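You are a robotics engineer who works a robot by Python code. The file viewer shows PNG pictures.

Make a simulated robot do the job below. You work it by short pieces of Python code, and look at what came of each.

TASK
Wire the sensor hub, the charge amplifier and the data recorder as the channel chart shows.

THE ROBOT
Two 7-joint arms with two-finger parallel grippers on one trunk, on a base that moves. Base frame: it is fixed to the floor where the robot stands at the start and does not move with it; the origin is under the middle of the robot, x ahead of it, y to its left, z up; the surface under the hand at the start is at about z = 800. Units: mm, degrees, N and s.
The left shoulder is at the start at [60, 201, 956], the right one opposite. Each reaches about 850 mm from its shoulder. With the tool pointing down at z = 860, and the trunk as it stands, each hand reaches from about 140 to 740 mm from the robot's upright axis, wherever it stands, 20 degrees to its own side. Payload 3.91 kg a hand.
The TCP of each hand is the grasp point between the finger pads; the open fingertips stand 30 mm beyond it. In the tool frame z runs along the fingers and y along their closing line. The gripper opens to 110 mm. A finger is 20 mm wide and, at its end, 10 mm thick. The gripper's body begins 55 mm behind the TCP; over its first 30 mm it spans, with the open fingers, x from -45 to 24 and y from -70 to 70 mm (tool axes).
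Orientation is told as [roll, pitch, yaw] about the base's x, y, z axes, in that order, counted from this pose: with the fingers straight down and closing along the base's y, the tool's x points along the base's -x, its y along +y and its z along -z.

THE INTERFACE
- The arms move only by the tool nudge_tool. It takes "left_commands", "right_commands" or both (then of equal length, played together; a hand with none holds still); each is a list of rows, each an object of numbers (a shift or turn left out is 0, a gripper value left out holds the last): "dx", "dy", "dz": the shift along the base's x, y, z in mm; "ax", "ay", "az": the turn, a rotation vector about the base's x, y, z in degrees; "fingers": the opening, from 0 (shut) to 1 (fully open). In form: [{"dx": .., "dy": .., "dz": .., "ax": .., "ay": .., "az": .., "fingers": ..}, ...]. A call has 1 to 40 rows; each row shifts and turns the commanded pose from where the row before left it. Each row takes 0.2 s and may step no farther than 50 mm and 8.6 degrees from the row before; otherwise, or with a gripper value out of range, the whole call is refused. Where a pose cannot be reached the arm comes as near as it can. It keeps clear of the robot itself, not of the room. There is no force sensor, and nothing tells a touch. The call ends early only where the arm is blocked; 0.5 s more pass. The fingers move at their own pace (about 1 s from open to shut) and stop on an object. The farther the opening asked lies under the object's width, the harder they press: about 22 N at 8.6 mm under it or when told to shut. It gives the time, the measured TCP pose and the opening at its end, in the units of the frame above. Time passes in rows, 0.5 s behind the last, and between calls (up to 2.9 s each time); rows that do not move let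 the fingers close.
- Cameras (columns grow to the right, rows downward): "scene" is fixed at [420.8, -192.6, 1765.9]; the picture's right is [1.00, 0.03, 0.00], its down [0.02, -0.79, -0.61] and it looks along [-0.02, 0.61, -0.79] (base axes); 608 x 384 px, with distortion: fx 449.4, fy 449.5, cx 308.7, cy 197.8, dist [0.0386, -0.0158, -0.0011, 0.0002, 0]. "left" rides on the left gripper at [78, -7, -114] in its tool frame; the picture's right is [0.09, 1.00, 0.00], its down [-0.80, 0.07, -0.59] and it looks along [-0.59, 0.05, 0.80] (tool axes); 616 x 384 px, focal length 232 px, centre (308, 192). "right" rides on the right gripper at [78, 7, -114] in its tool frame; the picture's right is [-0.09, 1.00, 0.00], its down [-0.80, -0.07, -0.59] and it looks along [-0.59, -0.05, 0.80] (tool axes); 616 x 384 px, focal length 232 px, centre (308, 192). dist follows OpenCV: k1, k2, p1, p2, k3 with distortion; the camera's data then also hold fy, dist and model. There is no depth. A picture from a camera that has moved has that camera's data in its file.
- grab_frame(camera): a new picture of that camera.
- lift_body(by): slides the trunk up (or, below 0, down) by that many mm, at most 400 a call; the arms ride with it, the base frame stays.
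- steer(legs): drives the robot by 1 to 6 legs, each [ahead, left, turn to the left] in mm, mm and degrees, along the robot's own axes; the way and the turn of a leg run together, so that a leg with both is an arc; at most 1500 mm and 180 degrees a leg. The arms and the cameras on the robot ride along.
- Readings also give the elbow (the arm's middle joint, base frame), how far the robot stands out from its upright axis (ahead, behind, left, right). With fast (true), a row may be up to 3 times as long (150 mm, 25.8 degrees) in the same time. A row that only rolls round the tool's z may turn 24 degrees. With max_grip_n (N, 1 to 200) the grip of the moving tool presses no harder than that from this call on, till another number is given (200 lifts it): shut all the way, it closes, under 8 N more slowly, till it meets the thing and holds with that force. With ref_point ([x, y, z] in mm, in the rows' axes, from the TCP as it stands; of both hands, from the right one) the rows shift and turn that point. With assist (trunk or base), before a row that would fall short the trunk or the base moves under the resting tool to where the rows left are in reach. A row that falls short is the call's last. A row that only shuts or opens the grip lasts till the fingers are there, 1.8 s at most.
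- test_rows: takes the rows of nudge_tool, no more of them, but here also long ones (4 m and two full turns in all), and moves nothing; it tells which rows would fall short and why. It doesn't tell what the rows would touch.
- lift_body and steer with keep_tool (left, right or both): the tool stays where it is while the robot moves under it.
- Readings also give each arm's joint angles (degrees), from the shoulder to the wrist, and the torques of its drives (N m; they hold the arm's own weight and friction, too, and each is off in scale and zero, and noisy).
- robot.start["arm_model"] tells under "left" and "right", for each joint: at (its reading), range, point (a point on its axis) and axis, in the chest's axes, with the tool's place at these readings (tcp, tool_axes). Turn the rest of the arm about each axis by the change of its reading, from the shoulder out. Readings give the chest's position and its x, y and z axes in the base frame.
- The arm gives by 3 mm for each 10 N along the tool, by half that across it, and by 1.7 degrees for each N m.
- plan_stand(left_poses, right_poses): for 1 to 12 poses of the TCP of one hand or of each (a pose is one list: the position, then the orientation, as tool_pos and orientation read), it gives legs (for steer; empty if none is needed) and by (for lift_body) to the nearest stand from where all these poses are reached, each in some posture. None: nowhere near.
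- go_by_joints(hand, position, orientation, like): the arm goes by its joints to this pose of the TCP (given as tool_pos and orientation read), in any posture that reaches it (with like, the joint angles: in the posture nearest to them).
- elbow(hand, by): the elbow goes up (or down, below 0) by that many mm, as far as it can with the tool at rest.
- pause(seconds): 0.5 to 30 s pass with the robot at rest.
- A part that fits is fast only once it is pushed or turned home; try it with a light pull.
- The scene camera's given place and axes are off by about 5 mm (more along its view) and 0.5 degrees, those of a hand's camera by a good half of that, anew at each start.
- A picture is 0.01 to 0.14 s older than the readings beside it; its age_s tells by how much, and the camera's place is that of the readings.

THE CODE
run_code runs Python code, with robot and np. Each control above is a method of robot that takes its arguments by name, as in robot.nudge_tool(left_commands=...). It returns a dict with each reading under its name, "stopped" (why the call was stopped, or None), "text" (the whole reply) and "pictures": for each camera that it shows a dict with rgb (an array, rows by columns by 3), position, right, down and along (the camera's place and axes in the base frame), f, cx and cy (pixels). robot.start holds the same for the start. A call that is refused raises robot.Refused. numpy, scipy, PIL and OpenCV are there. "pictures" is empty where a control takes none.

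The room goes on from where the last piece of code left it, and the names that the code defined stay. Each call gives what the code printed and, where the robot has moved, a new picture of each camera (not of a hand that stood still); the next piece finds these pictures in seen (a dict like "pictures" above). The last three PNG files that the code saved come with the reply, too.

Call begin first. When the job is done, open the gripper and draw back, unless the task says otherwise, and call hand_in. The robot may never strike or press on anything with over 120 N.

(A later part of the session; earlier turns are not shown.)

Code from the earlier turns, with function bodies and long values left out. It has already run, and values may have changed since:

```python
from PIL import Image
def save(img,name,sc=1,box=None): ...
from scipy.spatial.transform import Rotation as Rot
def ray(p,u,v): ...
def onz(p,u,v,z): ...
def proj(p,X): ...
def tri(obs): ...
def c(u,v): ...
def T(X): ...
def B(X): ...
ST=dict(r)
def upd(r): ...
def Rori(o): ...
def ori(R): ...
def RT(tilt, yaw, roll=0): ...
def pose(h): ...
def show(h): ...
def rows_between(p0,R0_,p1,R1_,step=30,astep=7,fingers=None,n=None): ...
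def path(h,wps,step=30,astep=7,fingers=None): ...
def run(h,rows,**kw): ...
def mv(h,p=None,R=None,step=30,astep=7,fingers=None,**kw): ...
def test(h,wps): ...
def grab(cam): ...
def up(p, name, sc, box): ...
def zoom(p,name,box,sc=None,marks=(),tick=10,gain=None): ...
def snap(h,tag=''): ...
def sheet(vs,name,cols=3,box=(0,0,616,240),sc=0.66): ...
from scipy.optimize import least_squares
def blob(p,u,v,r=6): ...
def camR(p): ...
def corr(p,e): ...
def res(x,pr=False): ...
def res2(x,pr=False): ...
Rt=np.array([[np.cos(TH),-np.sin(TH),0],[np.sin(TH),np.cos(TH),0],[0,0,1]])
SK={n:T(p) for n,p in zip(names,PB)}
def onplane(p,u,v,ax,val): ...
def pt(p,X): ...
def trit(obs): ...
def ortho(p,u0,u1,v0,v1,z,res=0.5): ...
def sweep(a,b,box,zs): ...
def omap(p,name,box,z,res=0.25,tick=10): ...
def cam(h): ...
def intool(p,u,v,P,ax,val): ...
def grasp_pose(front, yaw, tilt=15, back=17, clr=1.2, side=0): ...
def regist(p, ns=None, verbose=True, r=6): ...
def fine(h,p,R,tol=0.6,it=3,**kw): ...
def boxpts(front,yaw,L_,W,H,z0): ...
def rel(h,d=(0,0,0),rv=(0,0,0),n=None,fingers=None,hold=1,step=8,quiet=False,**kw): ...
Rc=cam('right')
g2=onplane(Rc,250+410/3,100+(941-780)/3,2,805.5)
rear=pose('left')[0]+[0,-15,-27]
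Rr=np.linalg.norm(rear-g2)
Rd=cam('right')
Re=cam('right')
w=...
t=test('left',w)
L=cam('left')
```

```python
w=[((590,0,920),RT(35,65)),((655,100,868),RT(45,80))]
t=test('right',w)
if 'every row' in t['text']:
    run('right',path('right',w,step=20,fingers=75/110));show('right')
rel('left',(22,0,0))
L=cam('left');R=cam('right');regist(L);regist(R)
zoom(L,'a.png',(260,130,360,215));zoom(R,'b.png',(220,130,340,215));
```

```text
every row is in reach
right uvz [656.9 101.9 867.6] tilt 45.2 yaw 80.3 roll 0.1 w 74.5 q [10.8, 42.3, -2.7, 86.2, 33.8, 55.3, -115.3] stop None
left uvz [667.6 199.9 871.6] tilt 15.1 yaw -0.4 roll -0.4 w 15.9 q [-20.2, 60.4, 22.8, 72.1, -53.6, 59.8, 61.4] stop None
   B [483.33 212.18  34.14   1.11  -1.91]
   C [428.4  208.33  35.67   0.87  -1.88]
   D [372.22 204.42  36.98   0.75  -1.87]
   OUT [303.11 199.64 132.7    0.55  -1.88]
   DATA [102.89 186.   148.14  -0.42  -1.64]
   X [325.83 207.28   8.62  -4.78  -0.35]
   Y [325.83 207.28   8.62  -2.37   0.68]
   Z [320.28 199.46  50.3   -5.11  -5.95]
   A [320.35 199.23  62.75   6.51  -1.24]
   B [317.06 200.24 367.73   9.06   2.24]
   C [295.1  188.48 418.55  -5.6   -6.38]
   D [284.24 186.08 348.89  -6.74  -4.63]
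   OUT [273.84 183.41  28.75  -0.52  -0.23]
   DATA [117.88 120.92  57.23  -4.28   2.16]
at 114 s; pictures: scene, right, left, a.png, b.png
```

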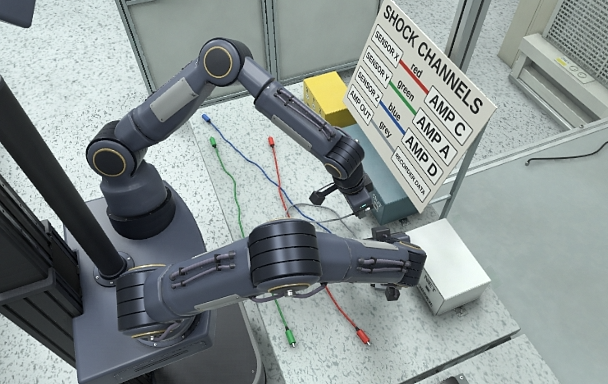

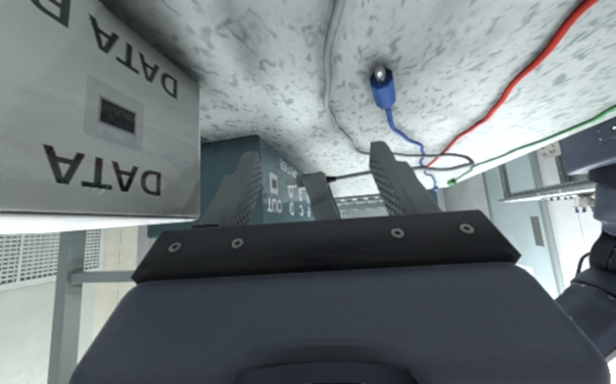

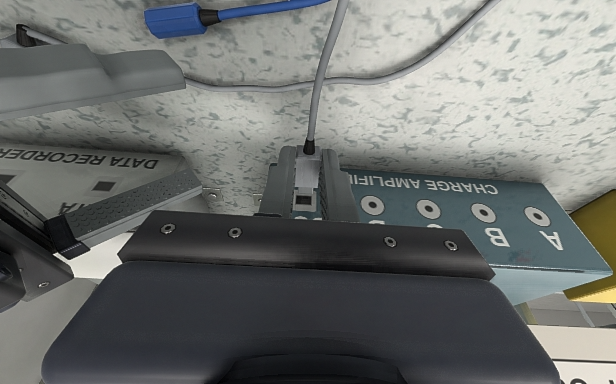

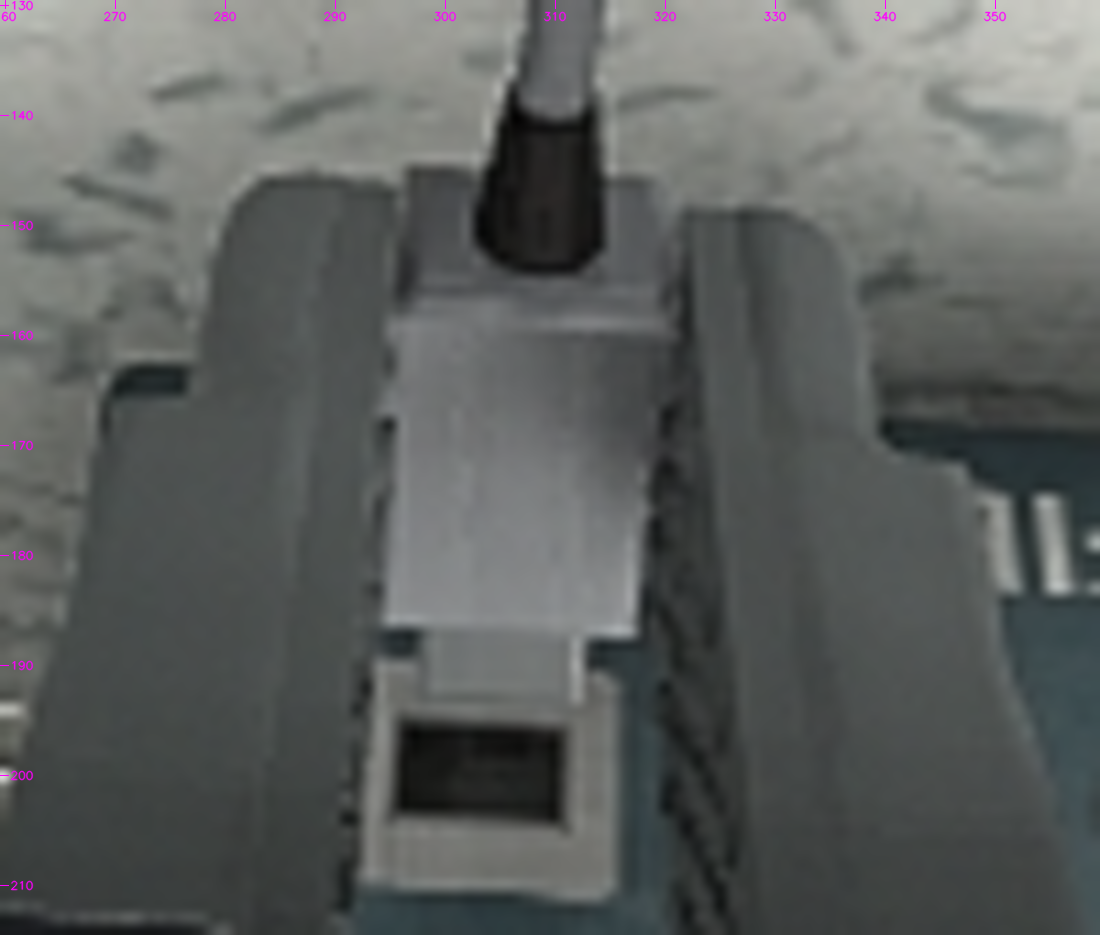

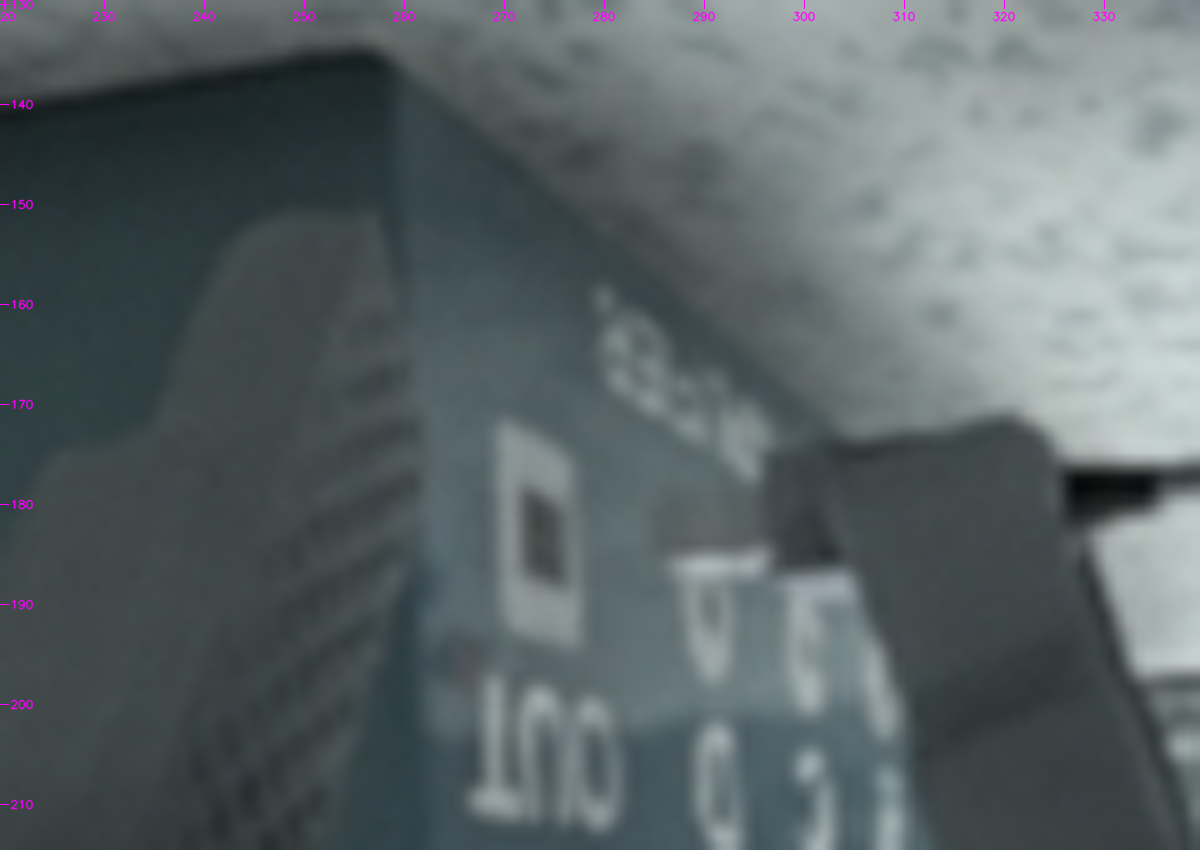

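```python
def reg(p,ns,verbose=True,extra=()):
    ob=[o[:3] for o in regist(p,ns,False) if abs(o[4])<4 and abs(o[5])<4]+list(extra)
    def f(e):
        q=corr(p,e);return np.r_[np.ravel([pt(q,SK[n])[0]-(a,b) for n,a,b in ob])/0.1,e/np.array([.8,.8,.8,.12,.12,.12])]
    s_=least_squares(f,np.zeros(6),loss='soft_l1',f_scale=2)
    if verbose: print('reg',[o[0] for o in ob],s_.x,'res px',np.abs(s_.fun[:-6]*0.1).max().round(2))
    return corr(p,s_.x)
def PR(a): return Rot.from_euler('xyz',[a[0],-a[1],a[2]],degrees=True).as_matrix()   # roll, pitch up, yaw
def fitplug(obs,x0,prior=(1,3,1)):
    # obs: (cam, model point, (u,v)); model origin = centre of the body's front face, x forward, y left, z up
    x0=np.array(x0,float)
    def f(x):
        M=PR(x[3:]);return np.r_[np.ravel([pt(c_,x[:3]+M@np.array(m,float))[0]-q for c_,m,q in obs])/0.3,(x[3:]-x0[3:])/np.array(prior),(x[:3]-x0[:3])/10]
    s_=least_squares(f,x0);print('plug',s_.x,'res',np.round(s_.fun[:-6]*0.3,1));return s_.x
Lr=reg(L,['B','C','D','OUT','DATA']);Rr_=reg(R,['OUT'])
GW,GH=8.5,6
def greyL(c_,pts):
    m=[(0,-GW,GH),(0,GW,GH),(-28,-GW,GH),(-28,GW,GH)]
    return [(c_,a,b) for a,b in zip(m,pts)]
obs=greyL(Lr,[(294.5,186.4),(317.5,187.5),(295.3,158.7),(320.5,159.8)])+[(Rr_,(0,-GW,GH),(296.7,186.6)),(Rr_,(0,-GW,-GH),(295.7,174.5))]
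x=fitplug(obs,[693,200,844,-0.4,0,-0.4])
print('tongue top',onplane(Lr,297.8,193.0,2,x[2]+4),onplane(Lr,312.8,193.7,2,x[2]+4))
print('tongue side',[onplane(Rr_,*q,1,x[1]-6) for q in [(296.5,184.7),(286.5,185.2),(295.7,177.7),(285,178.5)]])
print('hole',[onplane(Lr,*q,0,720) for q in [(295.7,194.8),(311.2,195.6),(310.8,204.5),(295,203.5)]],SK['OUT'])
```

```text
reg ['B', 'C', 'D', 'OUT', 'DATA'] [-0.52  1.27  0.77 -0.09  0.03  0.07] res px 0.08
reg ['OUT'] [ 0.38  0.17  0.06 -0.02  0.04 -0.  ] res px 0.01
plug [692.81 201.1  846.06  -0.11  -1.02   1.26] res [-0.  -0.6 -0.2 -0.4 -0.4 -0.2  0.7  0.3 -0.7  0.2 -0.2  0.9]
tongue top [704.05 195.46 850.06] [703.58 207.22 850.06]
tongue side [array([693.11, 195.1 , 849.45]), array([703.98, 195.1 , 848.86]), array([693.53, 195.1 , 841.99]), array([705.25, 195.1 , 841.56])]
hole [array([720.  , 193.76, 839.68]), array([720.  , 207.22, 839.36]), array([720.  , 207.07, 848.84]), array([720.  , 193.75, 848.94])] [719.95 200.34 844.44]
at 114 s; pictures: none, as the robot has not moved
```

```python
print(onplane(Lr,310.2,139.5,2,845.9),onplane(Lr,308.7,149.5,2,845.9),onplane(Lr,306,186.95,2,851.7),onplane(Lr,305.3,193.35,2,849.4))
# plug pose in the camera frame
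def CT(c_): return T(c_['position']),Rt.T@camR(c_)
def hold(c_,x):
    p,M=CT(c_);return M.T@(np.array(x[:3])-p),M.T@PR(x[3:])
def plugnow(c_,H):
    p,M=CT(c_);o=p+M@H[0];e=Rot.from_matrix(M@H[1]).as_euler('xyz',degrees=True);return np.r_[o,e[0],-e[1],e[2]]
x[2]=845.7;x[4]=-0.7;x[5]=0.8;x[0]=693.1
HP=hold(Lr,x)
def state(h,n,ns,tipl):
    c_=reg(cam(h),ns);x=plugnow(c_,HP);tip=x[:3]+PR(x[3:])@[tipl,0,0]
    print('front-socket',x[:3]-SK[n],'tip-socket',tip-SK[n],'roll,pitch,yaw',x[3:]);return c_,x
rel('left',(5,-0.9,-1.2),n=2,hold=2)
Lr,x=state('left','OUT',['B','C','D','DATA'],12)
```

```text
[654.23 200.81 845.9 ] [662.48 200.54 845.9 ] [693.96 201.23 851.7 ] [704.66 201.37 849.4 ]
left uvz [673.6 198.7 868.3] tilt 14.9 yaw -0.4 roll -0.2 w 15.9 q [-20.1, 61.4, 22.7, 70.5, -53.5, 60.1, 60.6] stop None
reg ['B', 'C', 'D', 'DATA'] [ 0.94 -0.3   0.7   0.03  0.01  0.03] res px 0.04
front-socket [-21.25  -0.26  -0.89] tip-socket [-9.25 -0.1  -1.05] roll,pitch,yaw [-0.15 -0.79  0.76]
at 114 s; pictures: scene, left
```

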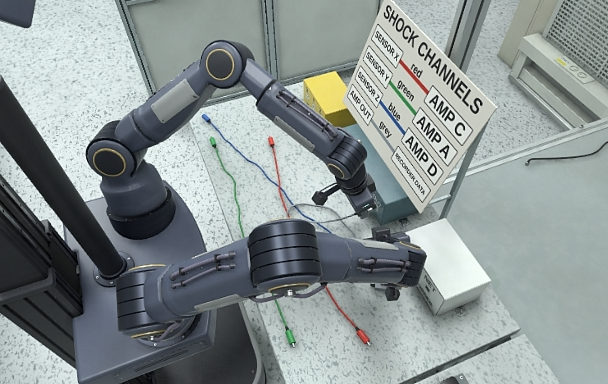

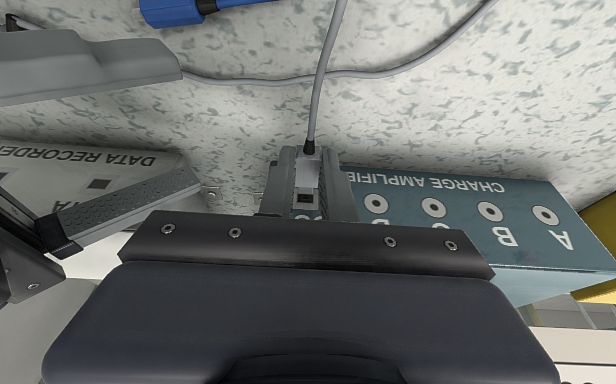

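```python
def wire(c_,x,pts): return [tuple(q) for q in pt(c_,x[:3]+np.array(pts,float)@PR(x[3:]).T)]
rel('left',(6,0,0.9),n=2,hold=2)
Lr,x=state('left','OUT',['B','C','D','DATA'],12)
Rr_=corr(cam('right'),np.array([0.38,0.17,0.06,-0.02,0.04,0]));regist(Rr_,['OUT'])
GM=[(0,-8.5,6),(0,-8.5,-6),(0,8.5,6),(11,-6,4),(11,-6,-4),(11,6,4)]
zoom(Lr,'a.png',(280,165,330,210),marks=wire(Lr,x,GM),gain=1.3);zoom(Rr_,'b.png',(255,160,315,205),marks=wire(Rr_,x,GM),gain=1.3);
```

```text
left uvz [680.4 199.2 871. ] tilt 15.0 yaw -0.2 roll -0.4 w 15.9 q [-20.0, 61.8, 22.8, 69.1, -53.3, 60.6, 59.5] stop None
reg ['B', 'C', 'D', 'DATA'] [-0.22  1.26 -0.14 -0.07 -0.09  0.  ] res px 0.04
front-socket [-15.66   0.25   1.01] tip-socket [-3.66  0.4   0.83] roll,pitch,yaw [-0.26 -0.83  0.73]
   OUT [277.38 183.08  63.12   3.45  -0.32]
at 115 s; pictures: scene, left, a.png, b.png
```

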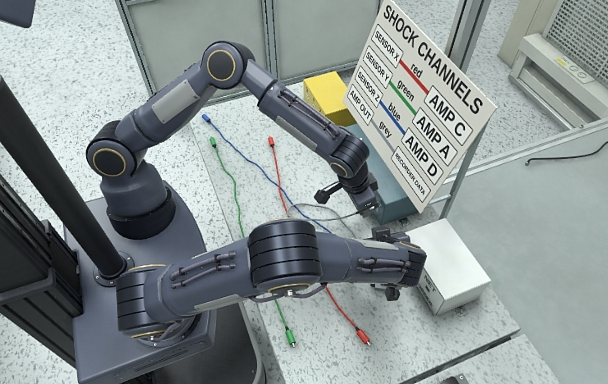

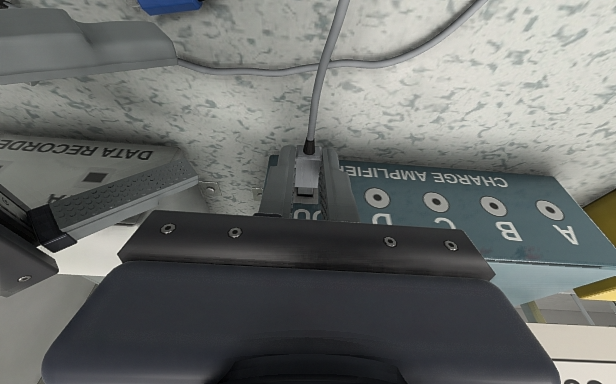

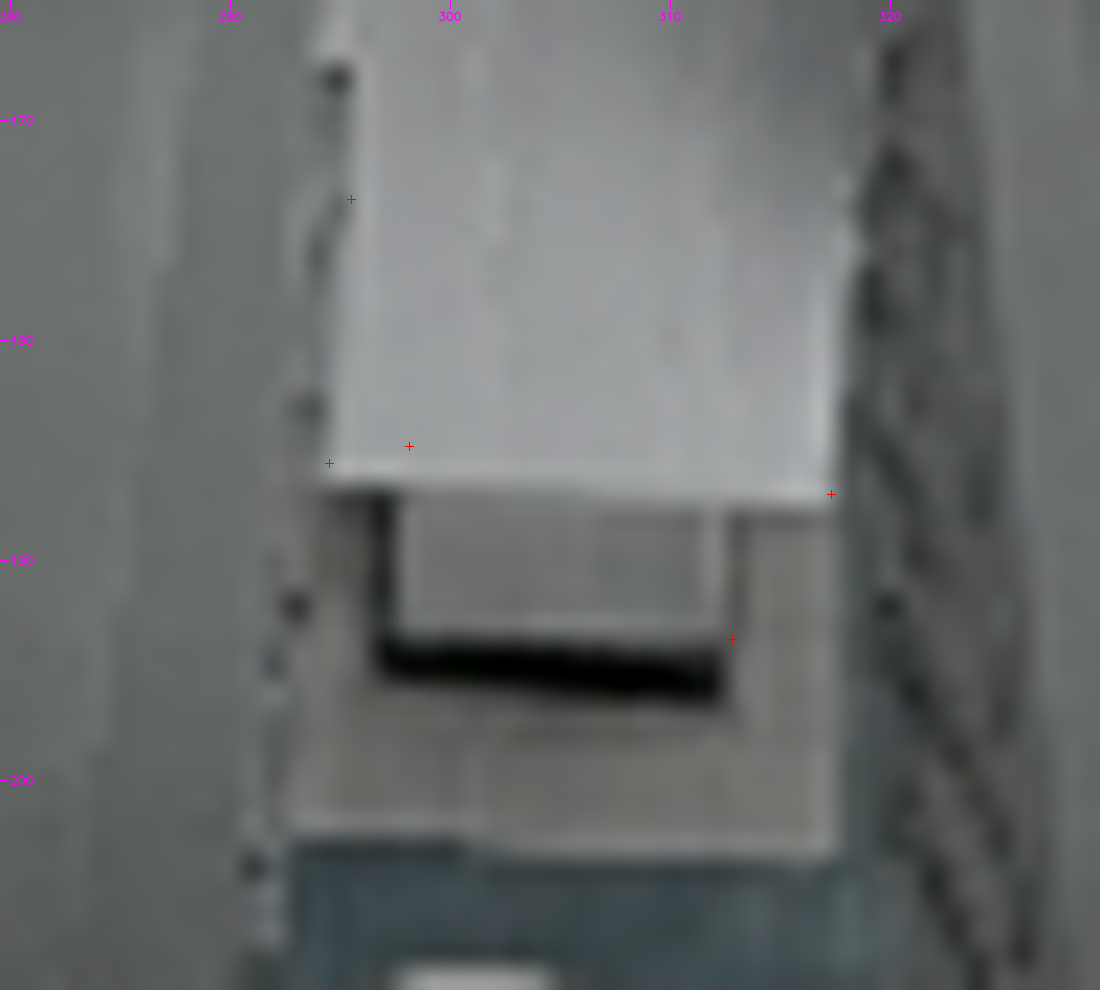

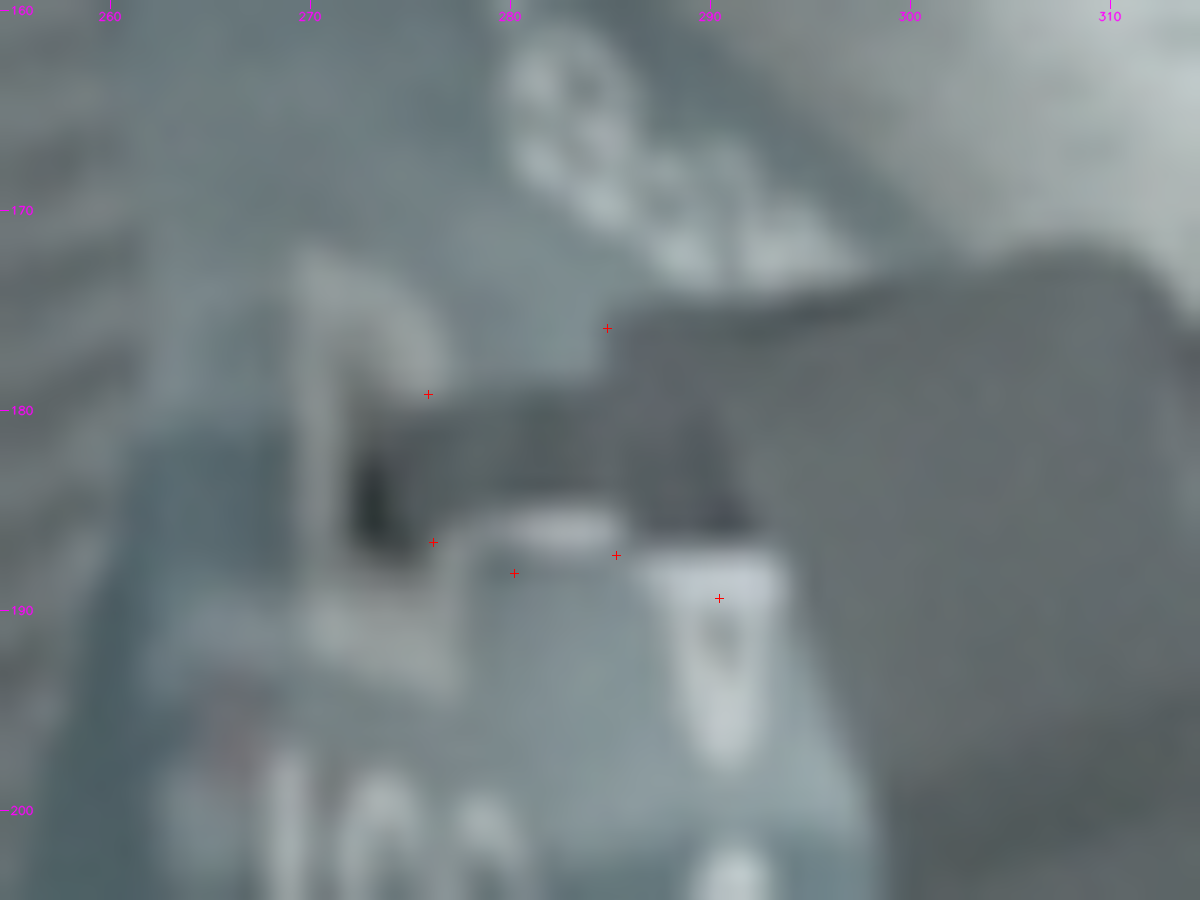

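```python
def plugpx(c_):
    return None
def views(box_own,box_side,h,model=None,x=None,own=None,side=None):
    a=zoom(own,None,box_own,sc=9,marks=wire(own,x,model) if model else (),gain=1.3);b=zoom(side,None,box_side,sc=9,marks=wire(side,x,model) if model else (),gain=1.3)
    H=max(a.shape[0],b.shape[0]);f=lambda i:np.pad(i,((0,H-i.shape[0]),(0,4),(0,0)))
    Image.fromarray(np.hstack([f(a),f(b)])).save('a.png')
eR=np.array([0.38,0.17,0.06,-0.02,0.04,0])
rel('left',(8,-0.3,-0.2),n=4,hold=2)
Lr,x=state('left','OUT',['B','C','D','DATA'],12);print(ST['left_joint torques'])
views((275,135,340,210),(255,155,325,205),'left',GM,x,Lr,corr(cam('right'),eR))
```

```text
left uvz [688.6 198.4 869.8] tilt 14.7 yaw -0.2 roll -0.2 w 16.2 q [-20.0, 63.0, 22.8, 66.4, -52.8, 61.7, 58.0] stop None
reg ['B', 'C', 'D', 'DATA'] [ 0.88  0.18 -0.02  0.01 -0.2  -0.07] res px 0.08
front-socket [-8.15 -0.04  0.81] tip-socket [3.85 0.14 0.59] roll,pitch,yaw [-0.12 -1.03  0.85]
[-5.75, -16.29, 3.62, -4.42, -0.56, -0.79, 0.02]
at 117 s; pictures: scene, left, a.png
```

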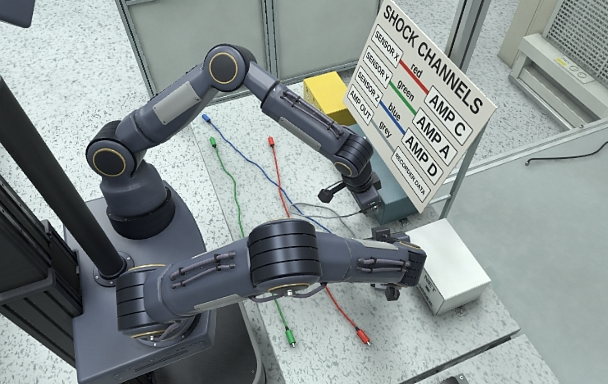

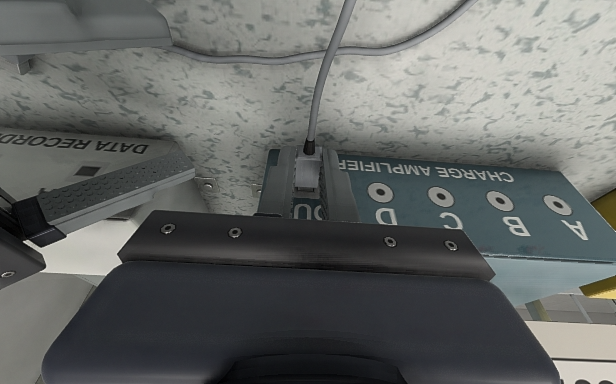

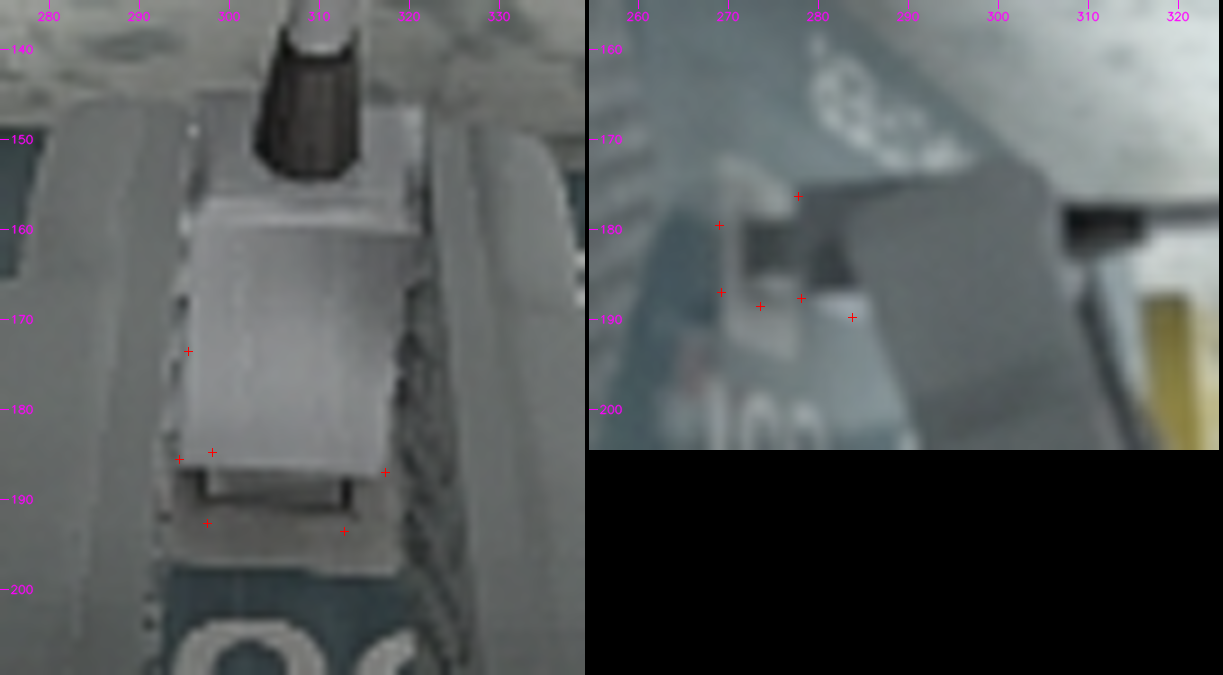

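```python
for d in (5,3,2):
    rel('left',(d,0,0),n=3,hold=2)
    Lr,x=state('left','OUT',['B','C','D','DATA'],12);print(ST['left_joint torques'])
views((275,135,340,210),(255,155,325,205),'left',GM,x,Lr,corr(cam('right'),eR))
```

```text
left uvz [689.7 198.8 871.4] tilt 14.4 yaw -0.3 roll -0.2 w 16.2 q [-19.9, 63.5, 22.9, 65.4, -52.5, 62.2, 57.1] stop None
reg ['B', 'C', 'D', 'DATA'] [ 0.99  0.73 -0.18 -0.03 -0.14 -0.08] res px 0.09
front-socket [-5.77 -0.08  1.12] tip-socket [6.22 0.06 0.85] roll,pitch,yaw [-0.19 -1.3   0.69]
[-4.85, -16.88, 3.03, -5.7, -1.17, -1.2, 0.0]
left uvz [691.7 198.4 870. ] tilt 14.3 yaw -0.1 roll -0.0 w 16.2 q [-20.0, 63.9, 22.9, 64.5, -52.3, 62.8, 56.9] stop None
reg ['B', 'C', 'D', 'DATA'] [-0.49  0.09  0.02  0.   -0.12 -0.06] res px 0.08
front-socket [-4.56 -0.04  0.88] tip-socket [7.43 0.15 0.55] roll,pitch,yaw [ 0.07 -1.56  0.91]
[-5.26, -17.29, 3.37, -6.44, -1.41, -2.04, -0.04]
left uvz [694.9 197.9 871.7] tilt 14.3 yaw -0.3 roll -0.2 w 16.2 q [-19.8, 64.1, 22.9, 64.0, -52.3, 62.7, 56.3] stop None
reg ['B', 'C', 'D', 'DATA'] [ 1.14  1.31  0.53 -0.06 -0.14 -0.13] res px 0.1
front-socket [-1.59 -0.13  1.22] tip-socket [10.4   0.01  0.93] roll,pitch,yaw [-0.23 -1.39  0.68]
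[-4.35, -17.86, 2.79, -6.0, -1.36, -1.49, 0.02]
at 120 s; pictures: scene, left, a.png
```

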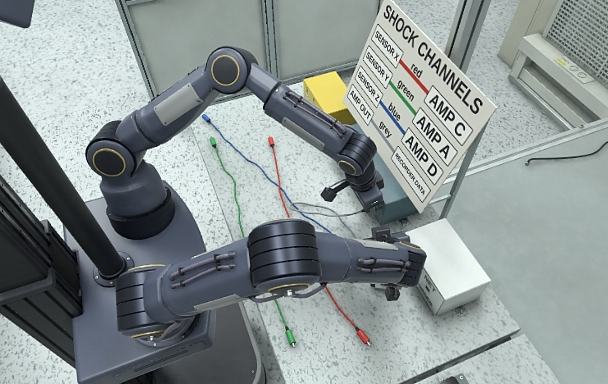

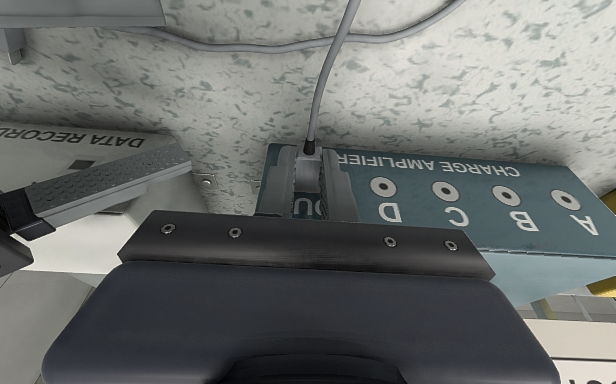

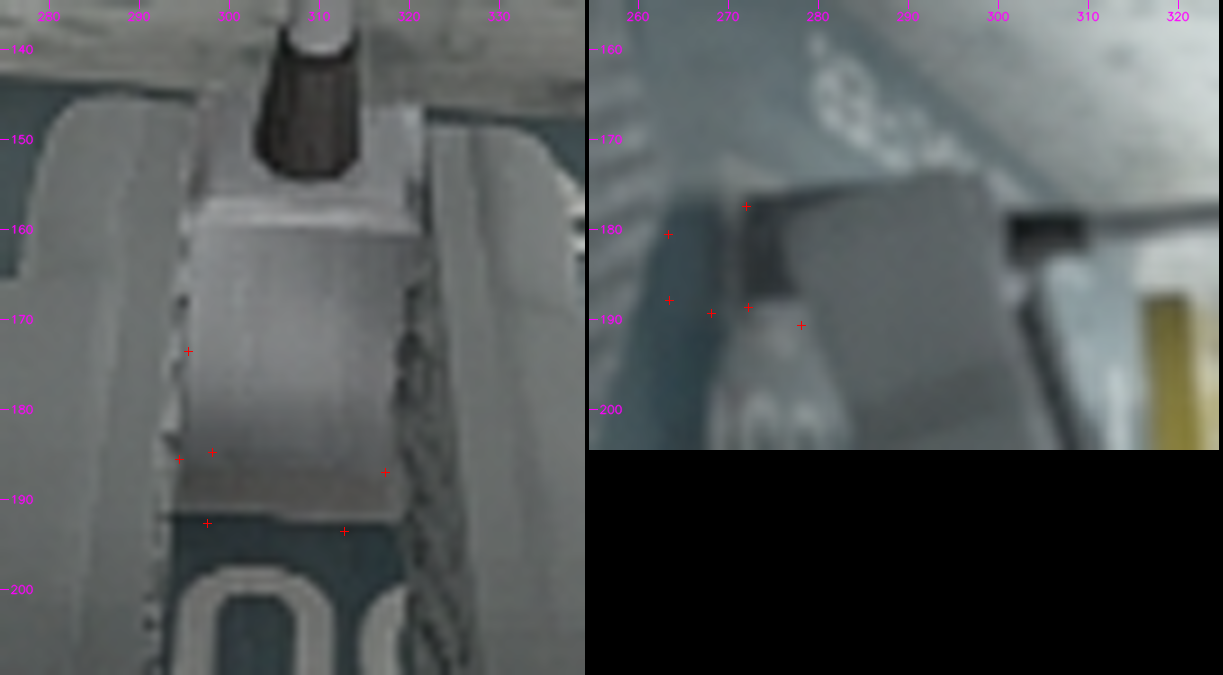

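```python
for d in (2,2):
    rel('left',(d,0,0),n=2,hold=2)
    Lr,x=state('left','OUT',['B','C','D','DATA'],12);print(ST['left_joint torques'])
views((275,135,340,210),(255,155,325,205),'left',GM,x,Lr,corr(cam('right'),eR))
```

```text
left uvz [696.  198.9 870.3] tilt 14.2 yaw -0.3 roll -0.1 w 16.0 q [-19.8, 64.3, 23.0, 63.5, -52.2, 63.0, 56.0] stop None
reg ['B', 'C', 'D', 'DATA'] [ 1.71  0.89  0.41 -0.03 -0.22 -0.15] res px 0.13
front-socket [-0.79 -0.23  1.38] tip-socket [11.21 -0.09  1.08] roll,pitch,yaw [-0.22 -1.46  0.67]
[-4.53, -17.92, 2.9, -6.51, -1.6, -1.85, 0.02]
left uvz [696.2 198.8 870.4] tilt 14.0 yaw -0.2 roll 0.1 w 16.0 q [-20.0, 64.6, 22.9, 63.0, -52.1, 63.4, 55.8] stop None
reg ['B', 'C', 'D', 'DATA'] [ 0.55  1.07  0.59 -0.05 -0.16 -0.16] res px 0.11
front-socket [-0.44 -0.08  1.07] tip-socket [11.55  0.09  0.74] roll,pitch,yaw [ 0.04 -1.6   0.82]
[-4.95, -17.6, 2.95, -7.3, -1.74, -2.55, -0.03]
at 122 s; pictures: scene, a.png
```

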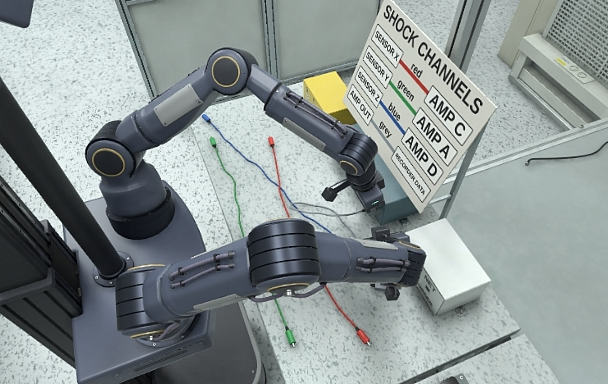

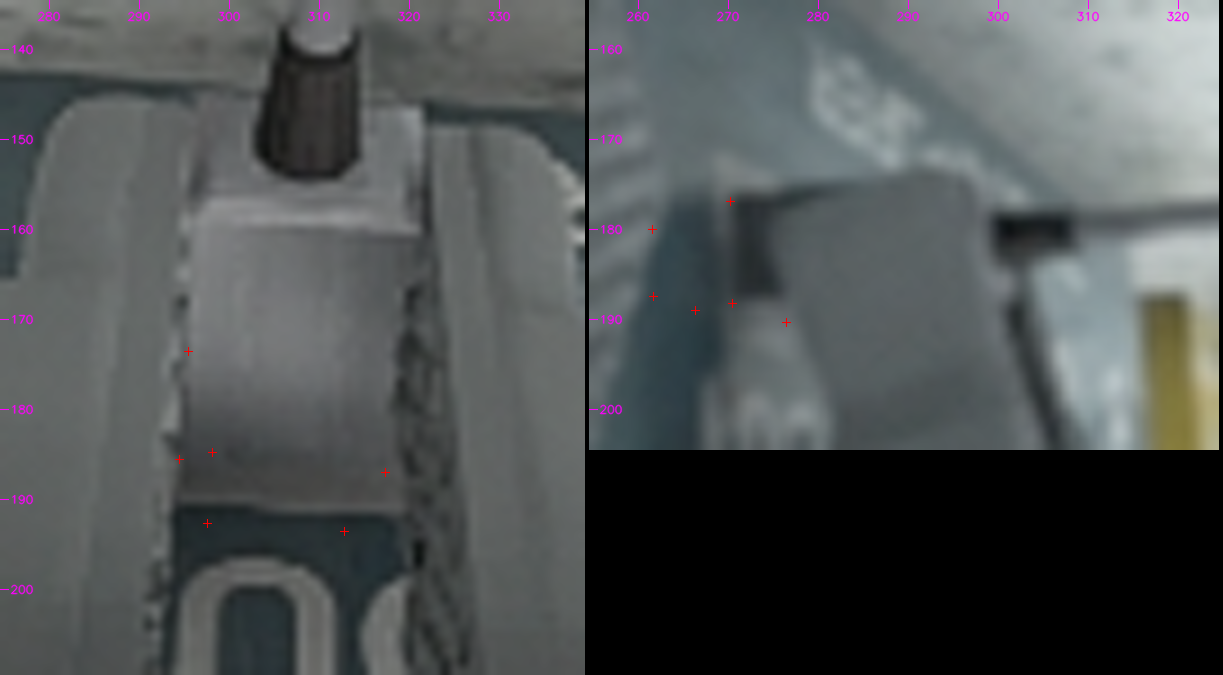

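```python
for d in (2.5,-8,-2.5):
    rel('left',(d,0,0),n=3,hold=2)
    Lr,x=state('left','OUT',['B','C','D','DATA'],12);print(ST['left_joint torques'])
views((275,135,340,210),(255,155,325,205),'left',GM,x,Lr,corr(cam('right'),eR))
```

```text
left uvz [696.4 198.8 870.4] tilt 13.7 yaw -0.3 roll 0.1 w 16.0 q [-19.9, 64.9, 23.0, 62.4, -51.7, 63.9, 55.2] stop None
reg ['B', 'C', 'D', 'DATA'] [-0.96 -0.01  0.72  0.   -0.09 -0.08] res px 0.13
front-socket [0.02 0.17 0.59] tip-socket [12.01  0.34  0.14] roll,pitch,yaw [ 0.17 -2.14  0.82]
[-3.55, -18.33, 1.62, -8.58, -2.46, -3.19, -0.04]
left uvz [695.9 199.  869.8] tilt 14.7 yaw -0.2 roll -0.2 w 16.0 q [-20.0, 63.9, 22.6, 64.4, -52.4, 62.2, 56.6] stop None
reg ['B', 'C', 'D', 'DATA'] [-0.26  0.39 -1.12 -0.02 -0.14 -0.  ] res px 0.08
front-socket [0.08 0.22 0.19] tip-socket [12.07  0.39 -0.02] roll,pitch,yaw [-0.05 -0.99  0.82]
[-5.57, -16.85, 3.63, -4.1, -0.54, -0.74, 0.03]
left uvz [695.4 199.4 870.5] tilt 15.1 yaw -0.2 roll -0.3 w 16.0 q [-20.0, 63.6, 22.4, 65.0, -52.7, 61.6, 57.1] stop None
reg ['B', 'C', 'D', 'DATA'] [ 1.   -0.22 -0.71  0.03 -0.1  -0.09] res px 0.07
front-socket [-0.19  0.13  0.43] tip-socket [11.8   0.29  0.28] roll,pitch,yaw [-0.25 -0.75  0.77]
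[-6.89, -16.0, 4.96, -3.25, 0.28, -0.11, 0.03]
at 125 s; pictures: scene, a.png
```

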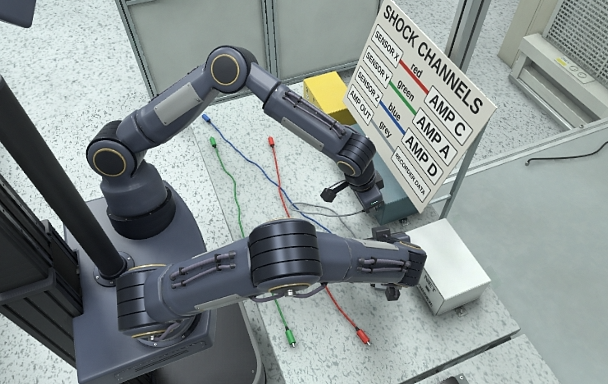

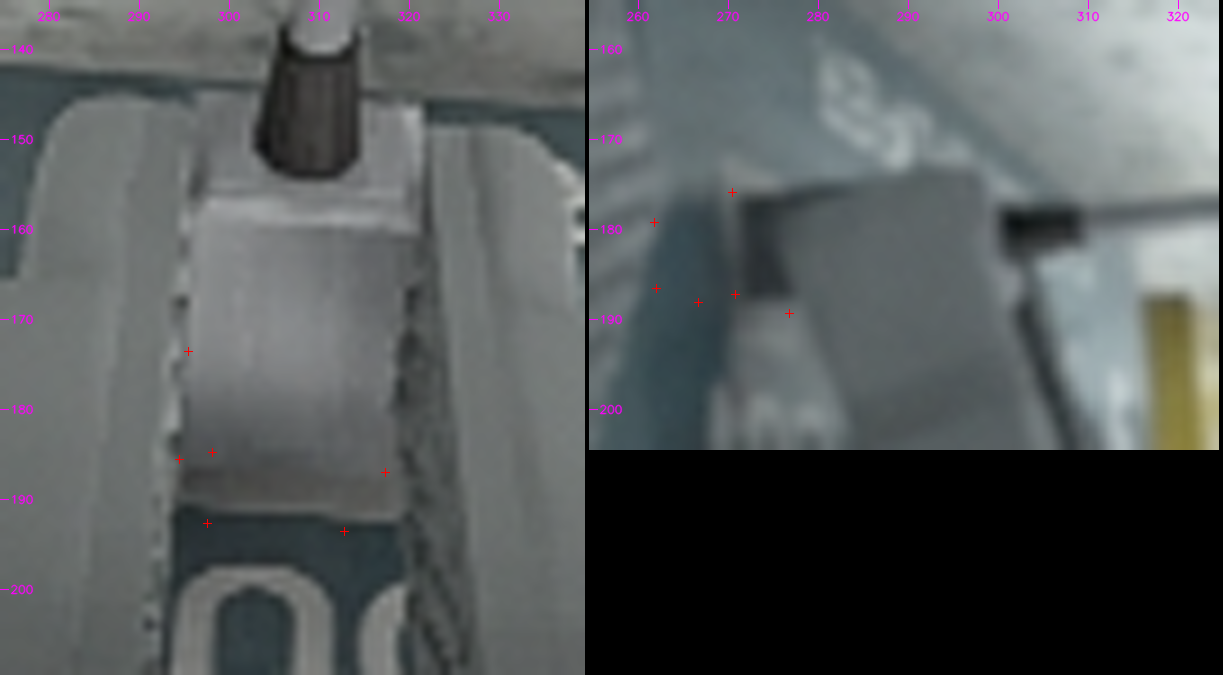

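```python
rel('left',(8,0,0),n=3,hold=2);print(ST['left_joint torques'])
rel('left',(-4.5,0,0),n=3,hold=1);print(ST['left_joint torques'])
Ra=corr(cam('right'),eR)
run('left',[{'fingers':32/110}]+[{'dx':0.}]*2);show('left')
rel('left',(-8,0,35),step=10)
Rb=corr(cam('right'),eR);Lr=reg(cam('left'),['B','C','D','DATA'])
x=np.r_[SK['OUT'],0,0,0]
a=zoom(Ra,None,(255,155,325,205),sc=8,marks=wire(Ra,x,GM[:3]),gain=1.3);b=zoom(Rb,None,(255,155,325,205),sc=8,marks=wire(Rb,x,GM[:3]),gain=1.3)
Image.fromarray(np.hstack([a,b])).save('a.png')
zoom(Lr,'b.png',(270,100,350,185),marks=wire(Lr,x,GM[:3]+[(-28,8.5,6),(-28,-8.5,6)]),gain=1.3);
```

```text
left uvz [695.9 199.2 871. ] tilt 14.1 yaw -0.3 roll -0.0 w 16.0 q [-20.0, 64.5, 22.7, 63.0, -51.8, 63.2, 55.6] stop None
[-4.7, -18.19, 3.15, -7.64, -1.86, -2.4, -0.04]
left uvz [695.7 199.2 870.8] tilt 14.6 yaw -0.2 roll -0.0 w 16.0 q [-20.1, 64.0, 22.4, 64.1, -52.2, 62.4, 56.4] stop None
[-6.33, -16.96, 4.04, -4.92, -0.76, -1.39, 0.02]
left uvz [698.6 198.7 870.7] tilt 15.1 yaw -0.2 roll -0.2 w 32.1 q [-20.1, 64.0, 22.3, 64.0, -52.3, 62.0, 56.5] stop None
left uvz [688.9 198.1 906.2] tilt 15.1 yaw -0.2 roll -0.3 w 32.1 q [-20.6, 60.6, 24.5, 64.5, -51.8, 65.8, 56.4] stop None
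reg ['B', 'C', 'D', 'DATA'] [-0.02  0.72  0.77 -0.06  0.11 -0.2 ] res px 0.17
at 130 s; pictures: scene, left, a.png, b.png
```

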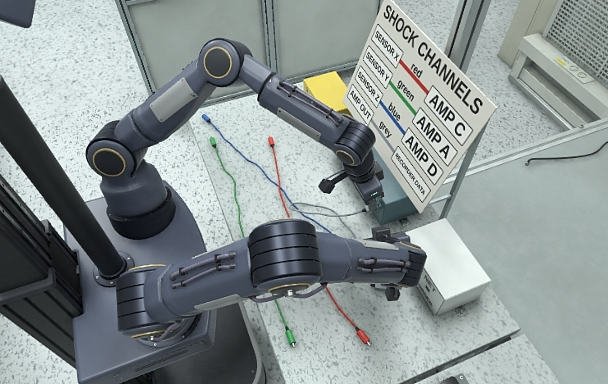

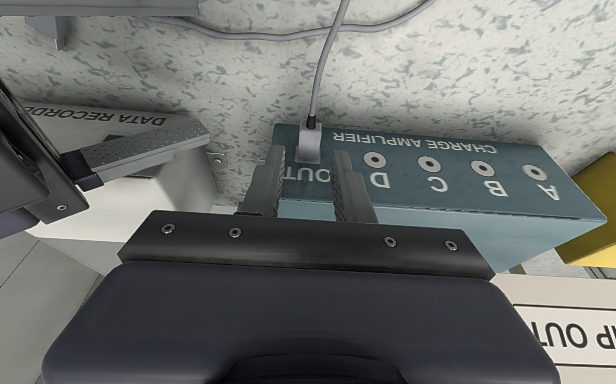

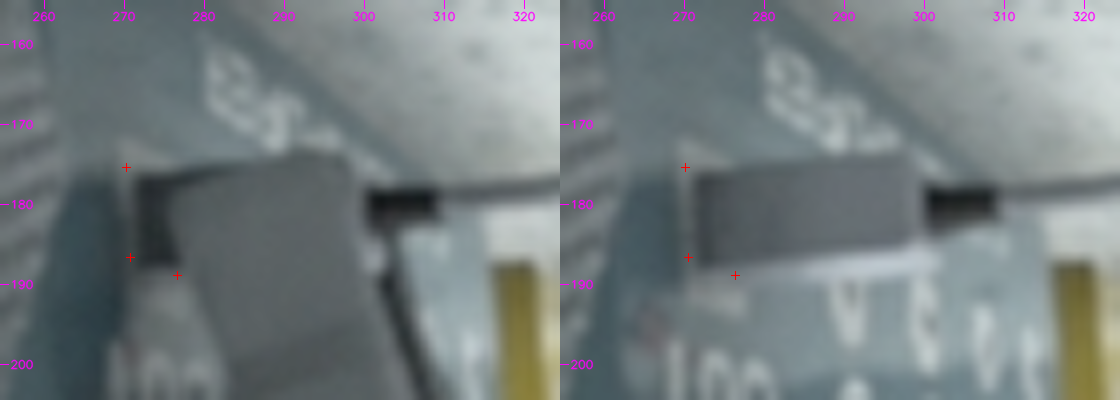

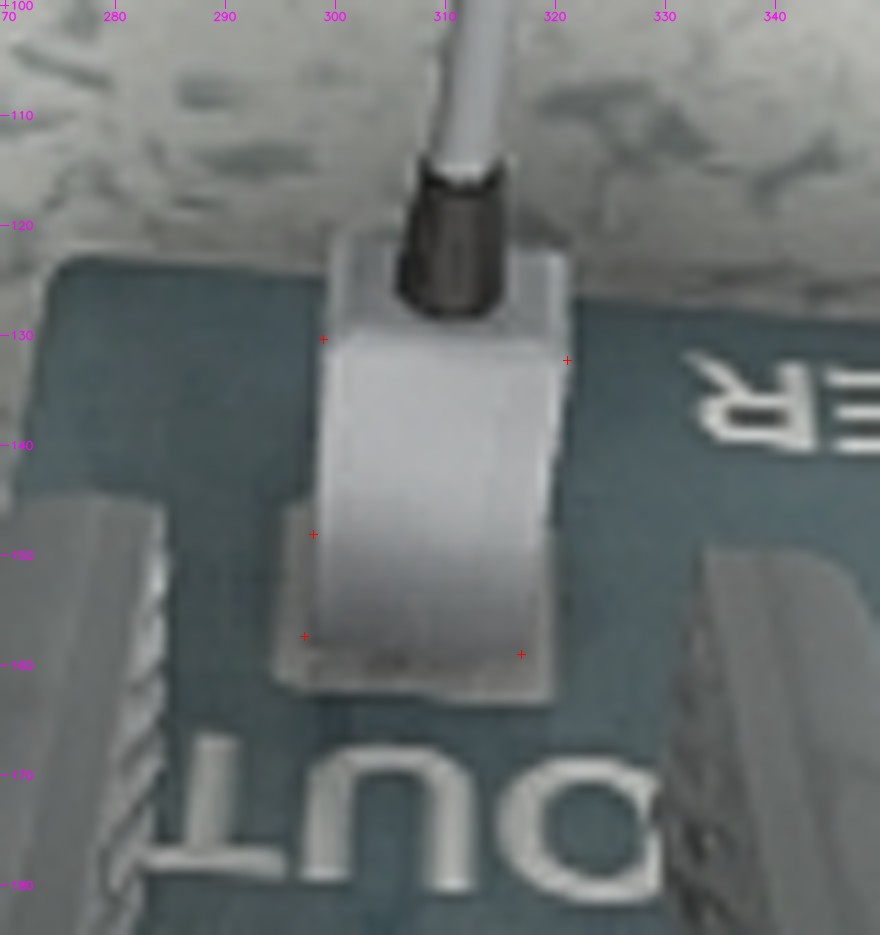

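```python
run('left',path('left',[((620,230,960),RT(15,0)),((560,420,1000),RT(25,-20))],fingers=0.7));show('left')
gp,gR=grasp_pose((658,10),-40)
w=[((620,60,930),RT(30,50)),((620,30,920),RT(15,0)),(gp+[0,0,45],gR)]
t=test('right',w+[(gp,gR)])
if 'every row' in t['text']:
    run('right',path('right',w,step=20,fingers=36/110));show('right')
R=cam('right');zoom(R,'a.png',(240,70,380,190));
```

```text
left uvz [ 562.9  421.2 1002.2] tilt 25.0 yaw -19.8 roll 0.1 w 76.4 q [14.1, 10.6, 34.7, 112.6, -34.8, 44.3, 17.8] stop None
every row is in reach
right uvz [639.4  29.1 877.4] tilt 15.0 yaw -39.8 roll -0.1 w 35.9 q [-41.3, 49.7, -60.5, 96.2, 20.3, 39.8, 21.4] stop None
at 137 s; pictures: scene, right, left, a.png
```

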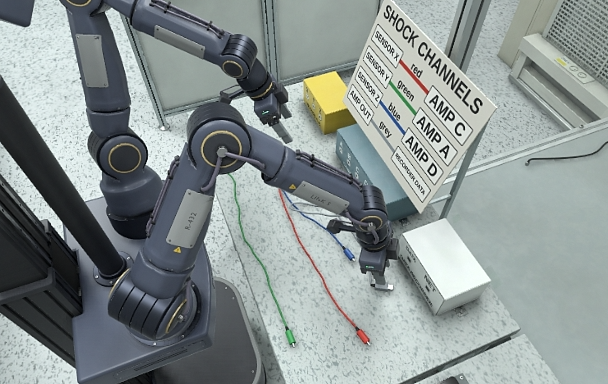

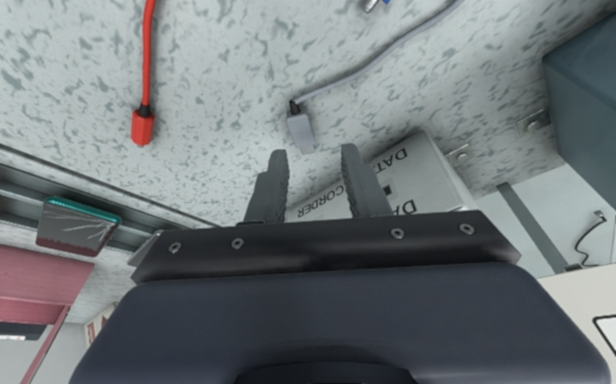

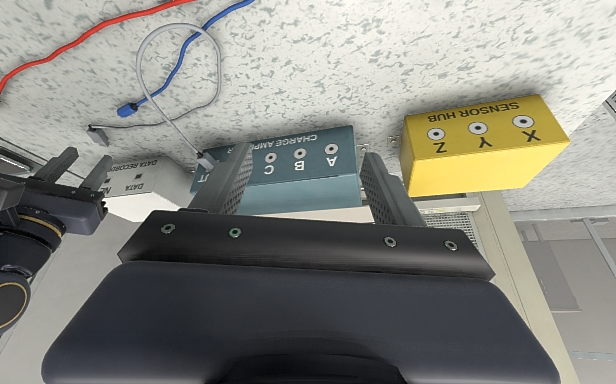

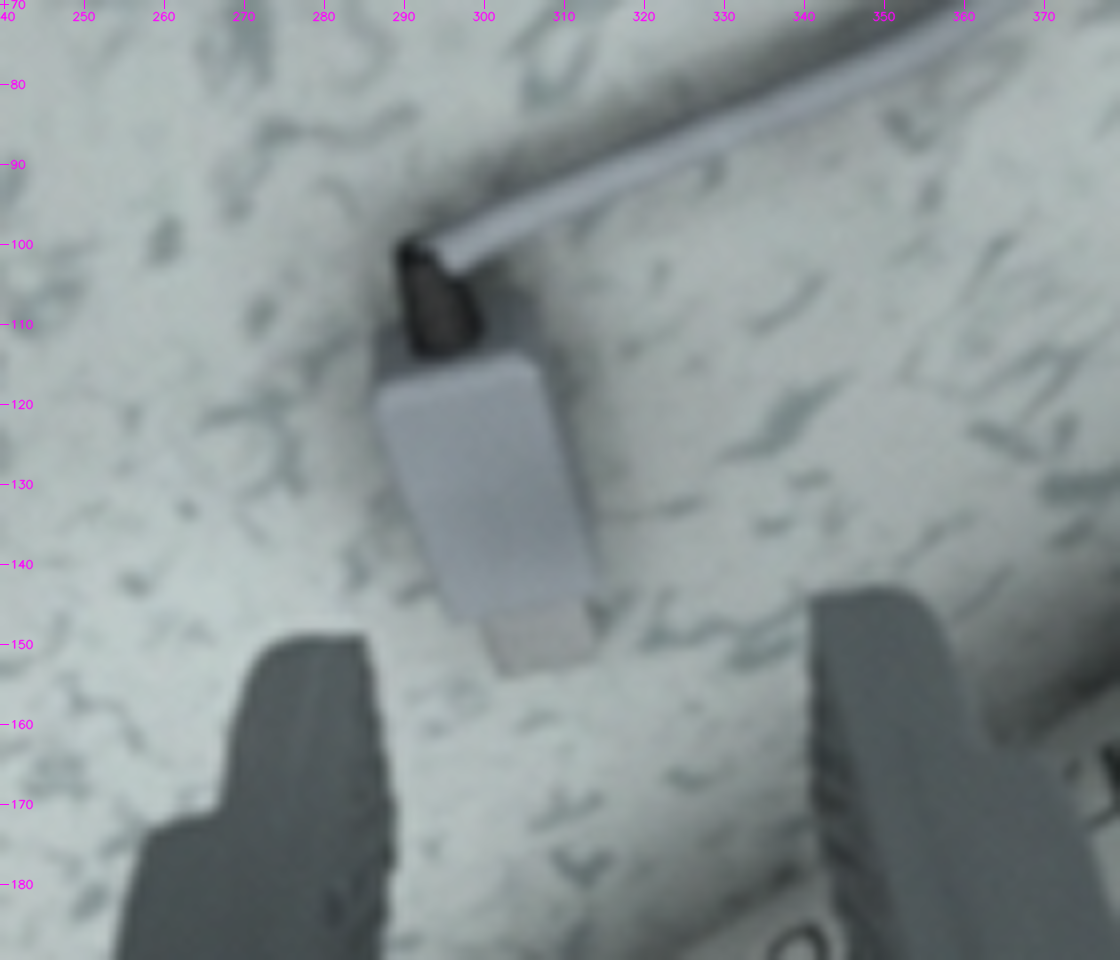

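```python
cs=np.array([onplane(R,*q,2,811.8) for q in [(286.3,119),(306.8,114.8),(315,143.3),(296.3,147)]]);print(cs)
tg=np.array([onplane(R,*q,2,809.8) for q in [(302.3,154.3),(314.5,151.8)]]);sr=onplane(R,292.5,100.5,2,805.8);print(tg,sr)
fr=cs[2:].mean(0);d=tg.mean(0)-sr;yaw=np.degrees(np.arctan2(d[1],d[0]));d2=fr-cs[:2].mean(0);print(fr,yaw,np.degrees(np.arctan2(d2[1],d2[0])))
P=pose('right')
print([intool(R,*q,P,2,30) for q in [(285.3,149),(289,173),(340.8,144),(340.8,168)]])
gp,gR=grasp_pose(fr,yaw);print(gp)
mv('right',gp+[0,0,12],gR,step=10,astep=4)
R=cam('right');zoom(R,'a.png',(260,110,370,200));
```

```text
[[625.97  13.98 811.8 ]
 [634.77  27.71 811.8 ]
 [659.48  12.9  811.8 ]
 [650.71  -1.29 811.8 ]]
[[661.69  -5.1  809.8 ]
 [667.54   4.73 809.8 ]] [621.3   26.15 805.8 ]
[655.09   5.8  811.8 ] -31.300461087915757 -31.31391368367304
[array([  8.35, -19.72,  30.  ]), array([-11.06, -19.92,  30.  ]), array([ 8.56, 18.18, 30.  ]), array([-10.31,  18.04,  30.  ])]
[633.93  18.67 832.27]
right uvz [633.8  16.5 845.5] tilt 14.9 yaw -31.4 roll -0.1 w 35.9 q [-35.0, 48.2, -54.0, 99.4, 19.7, 32.3, 11.2] stop None
at 138 s; pictures: scene, right, a.png
```

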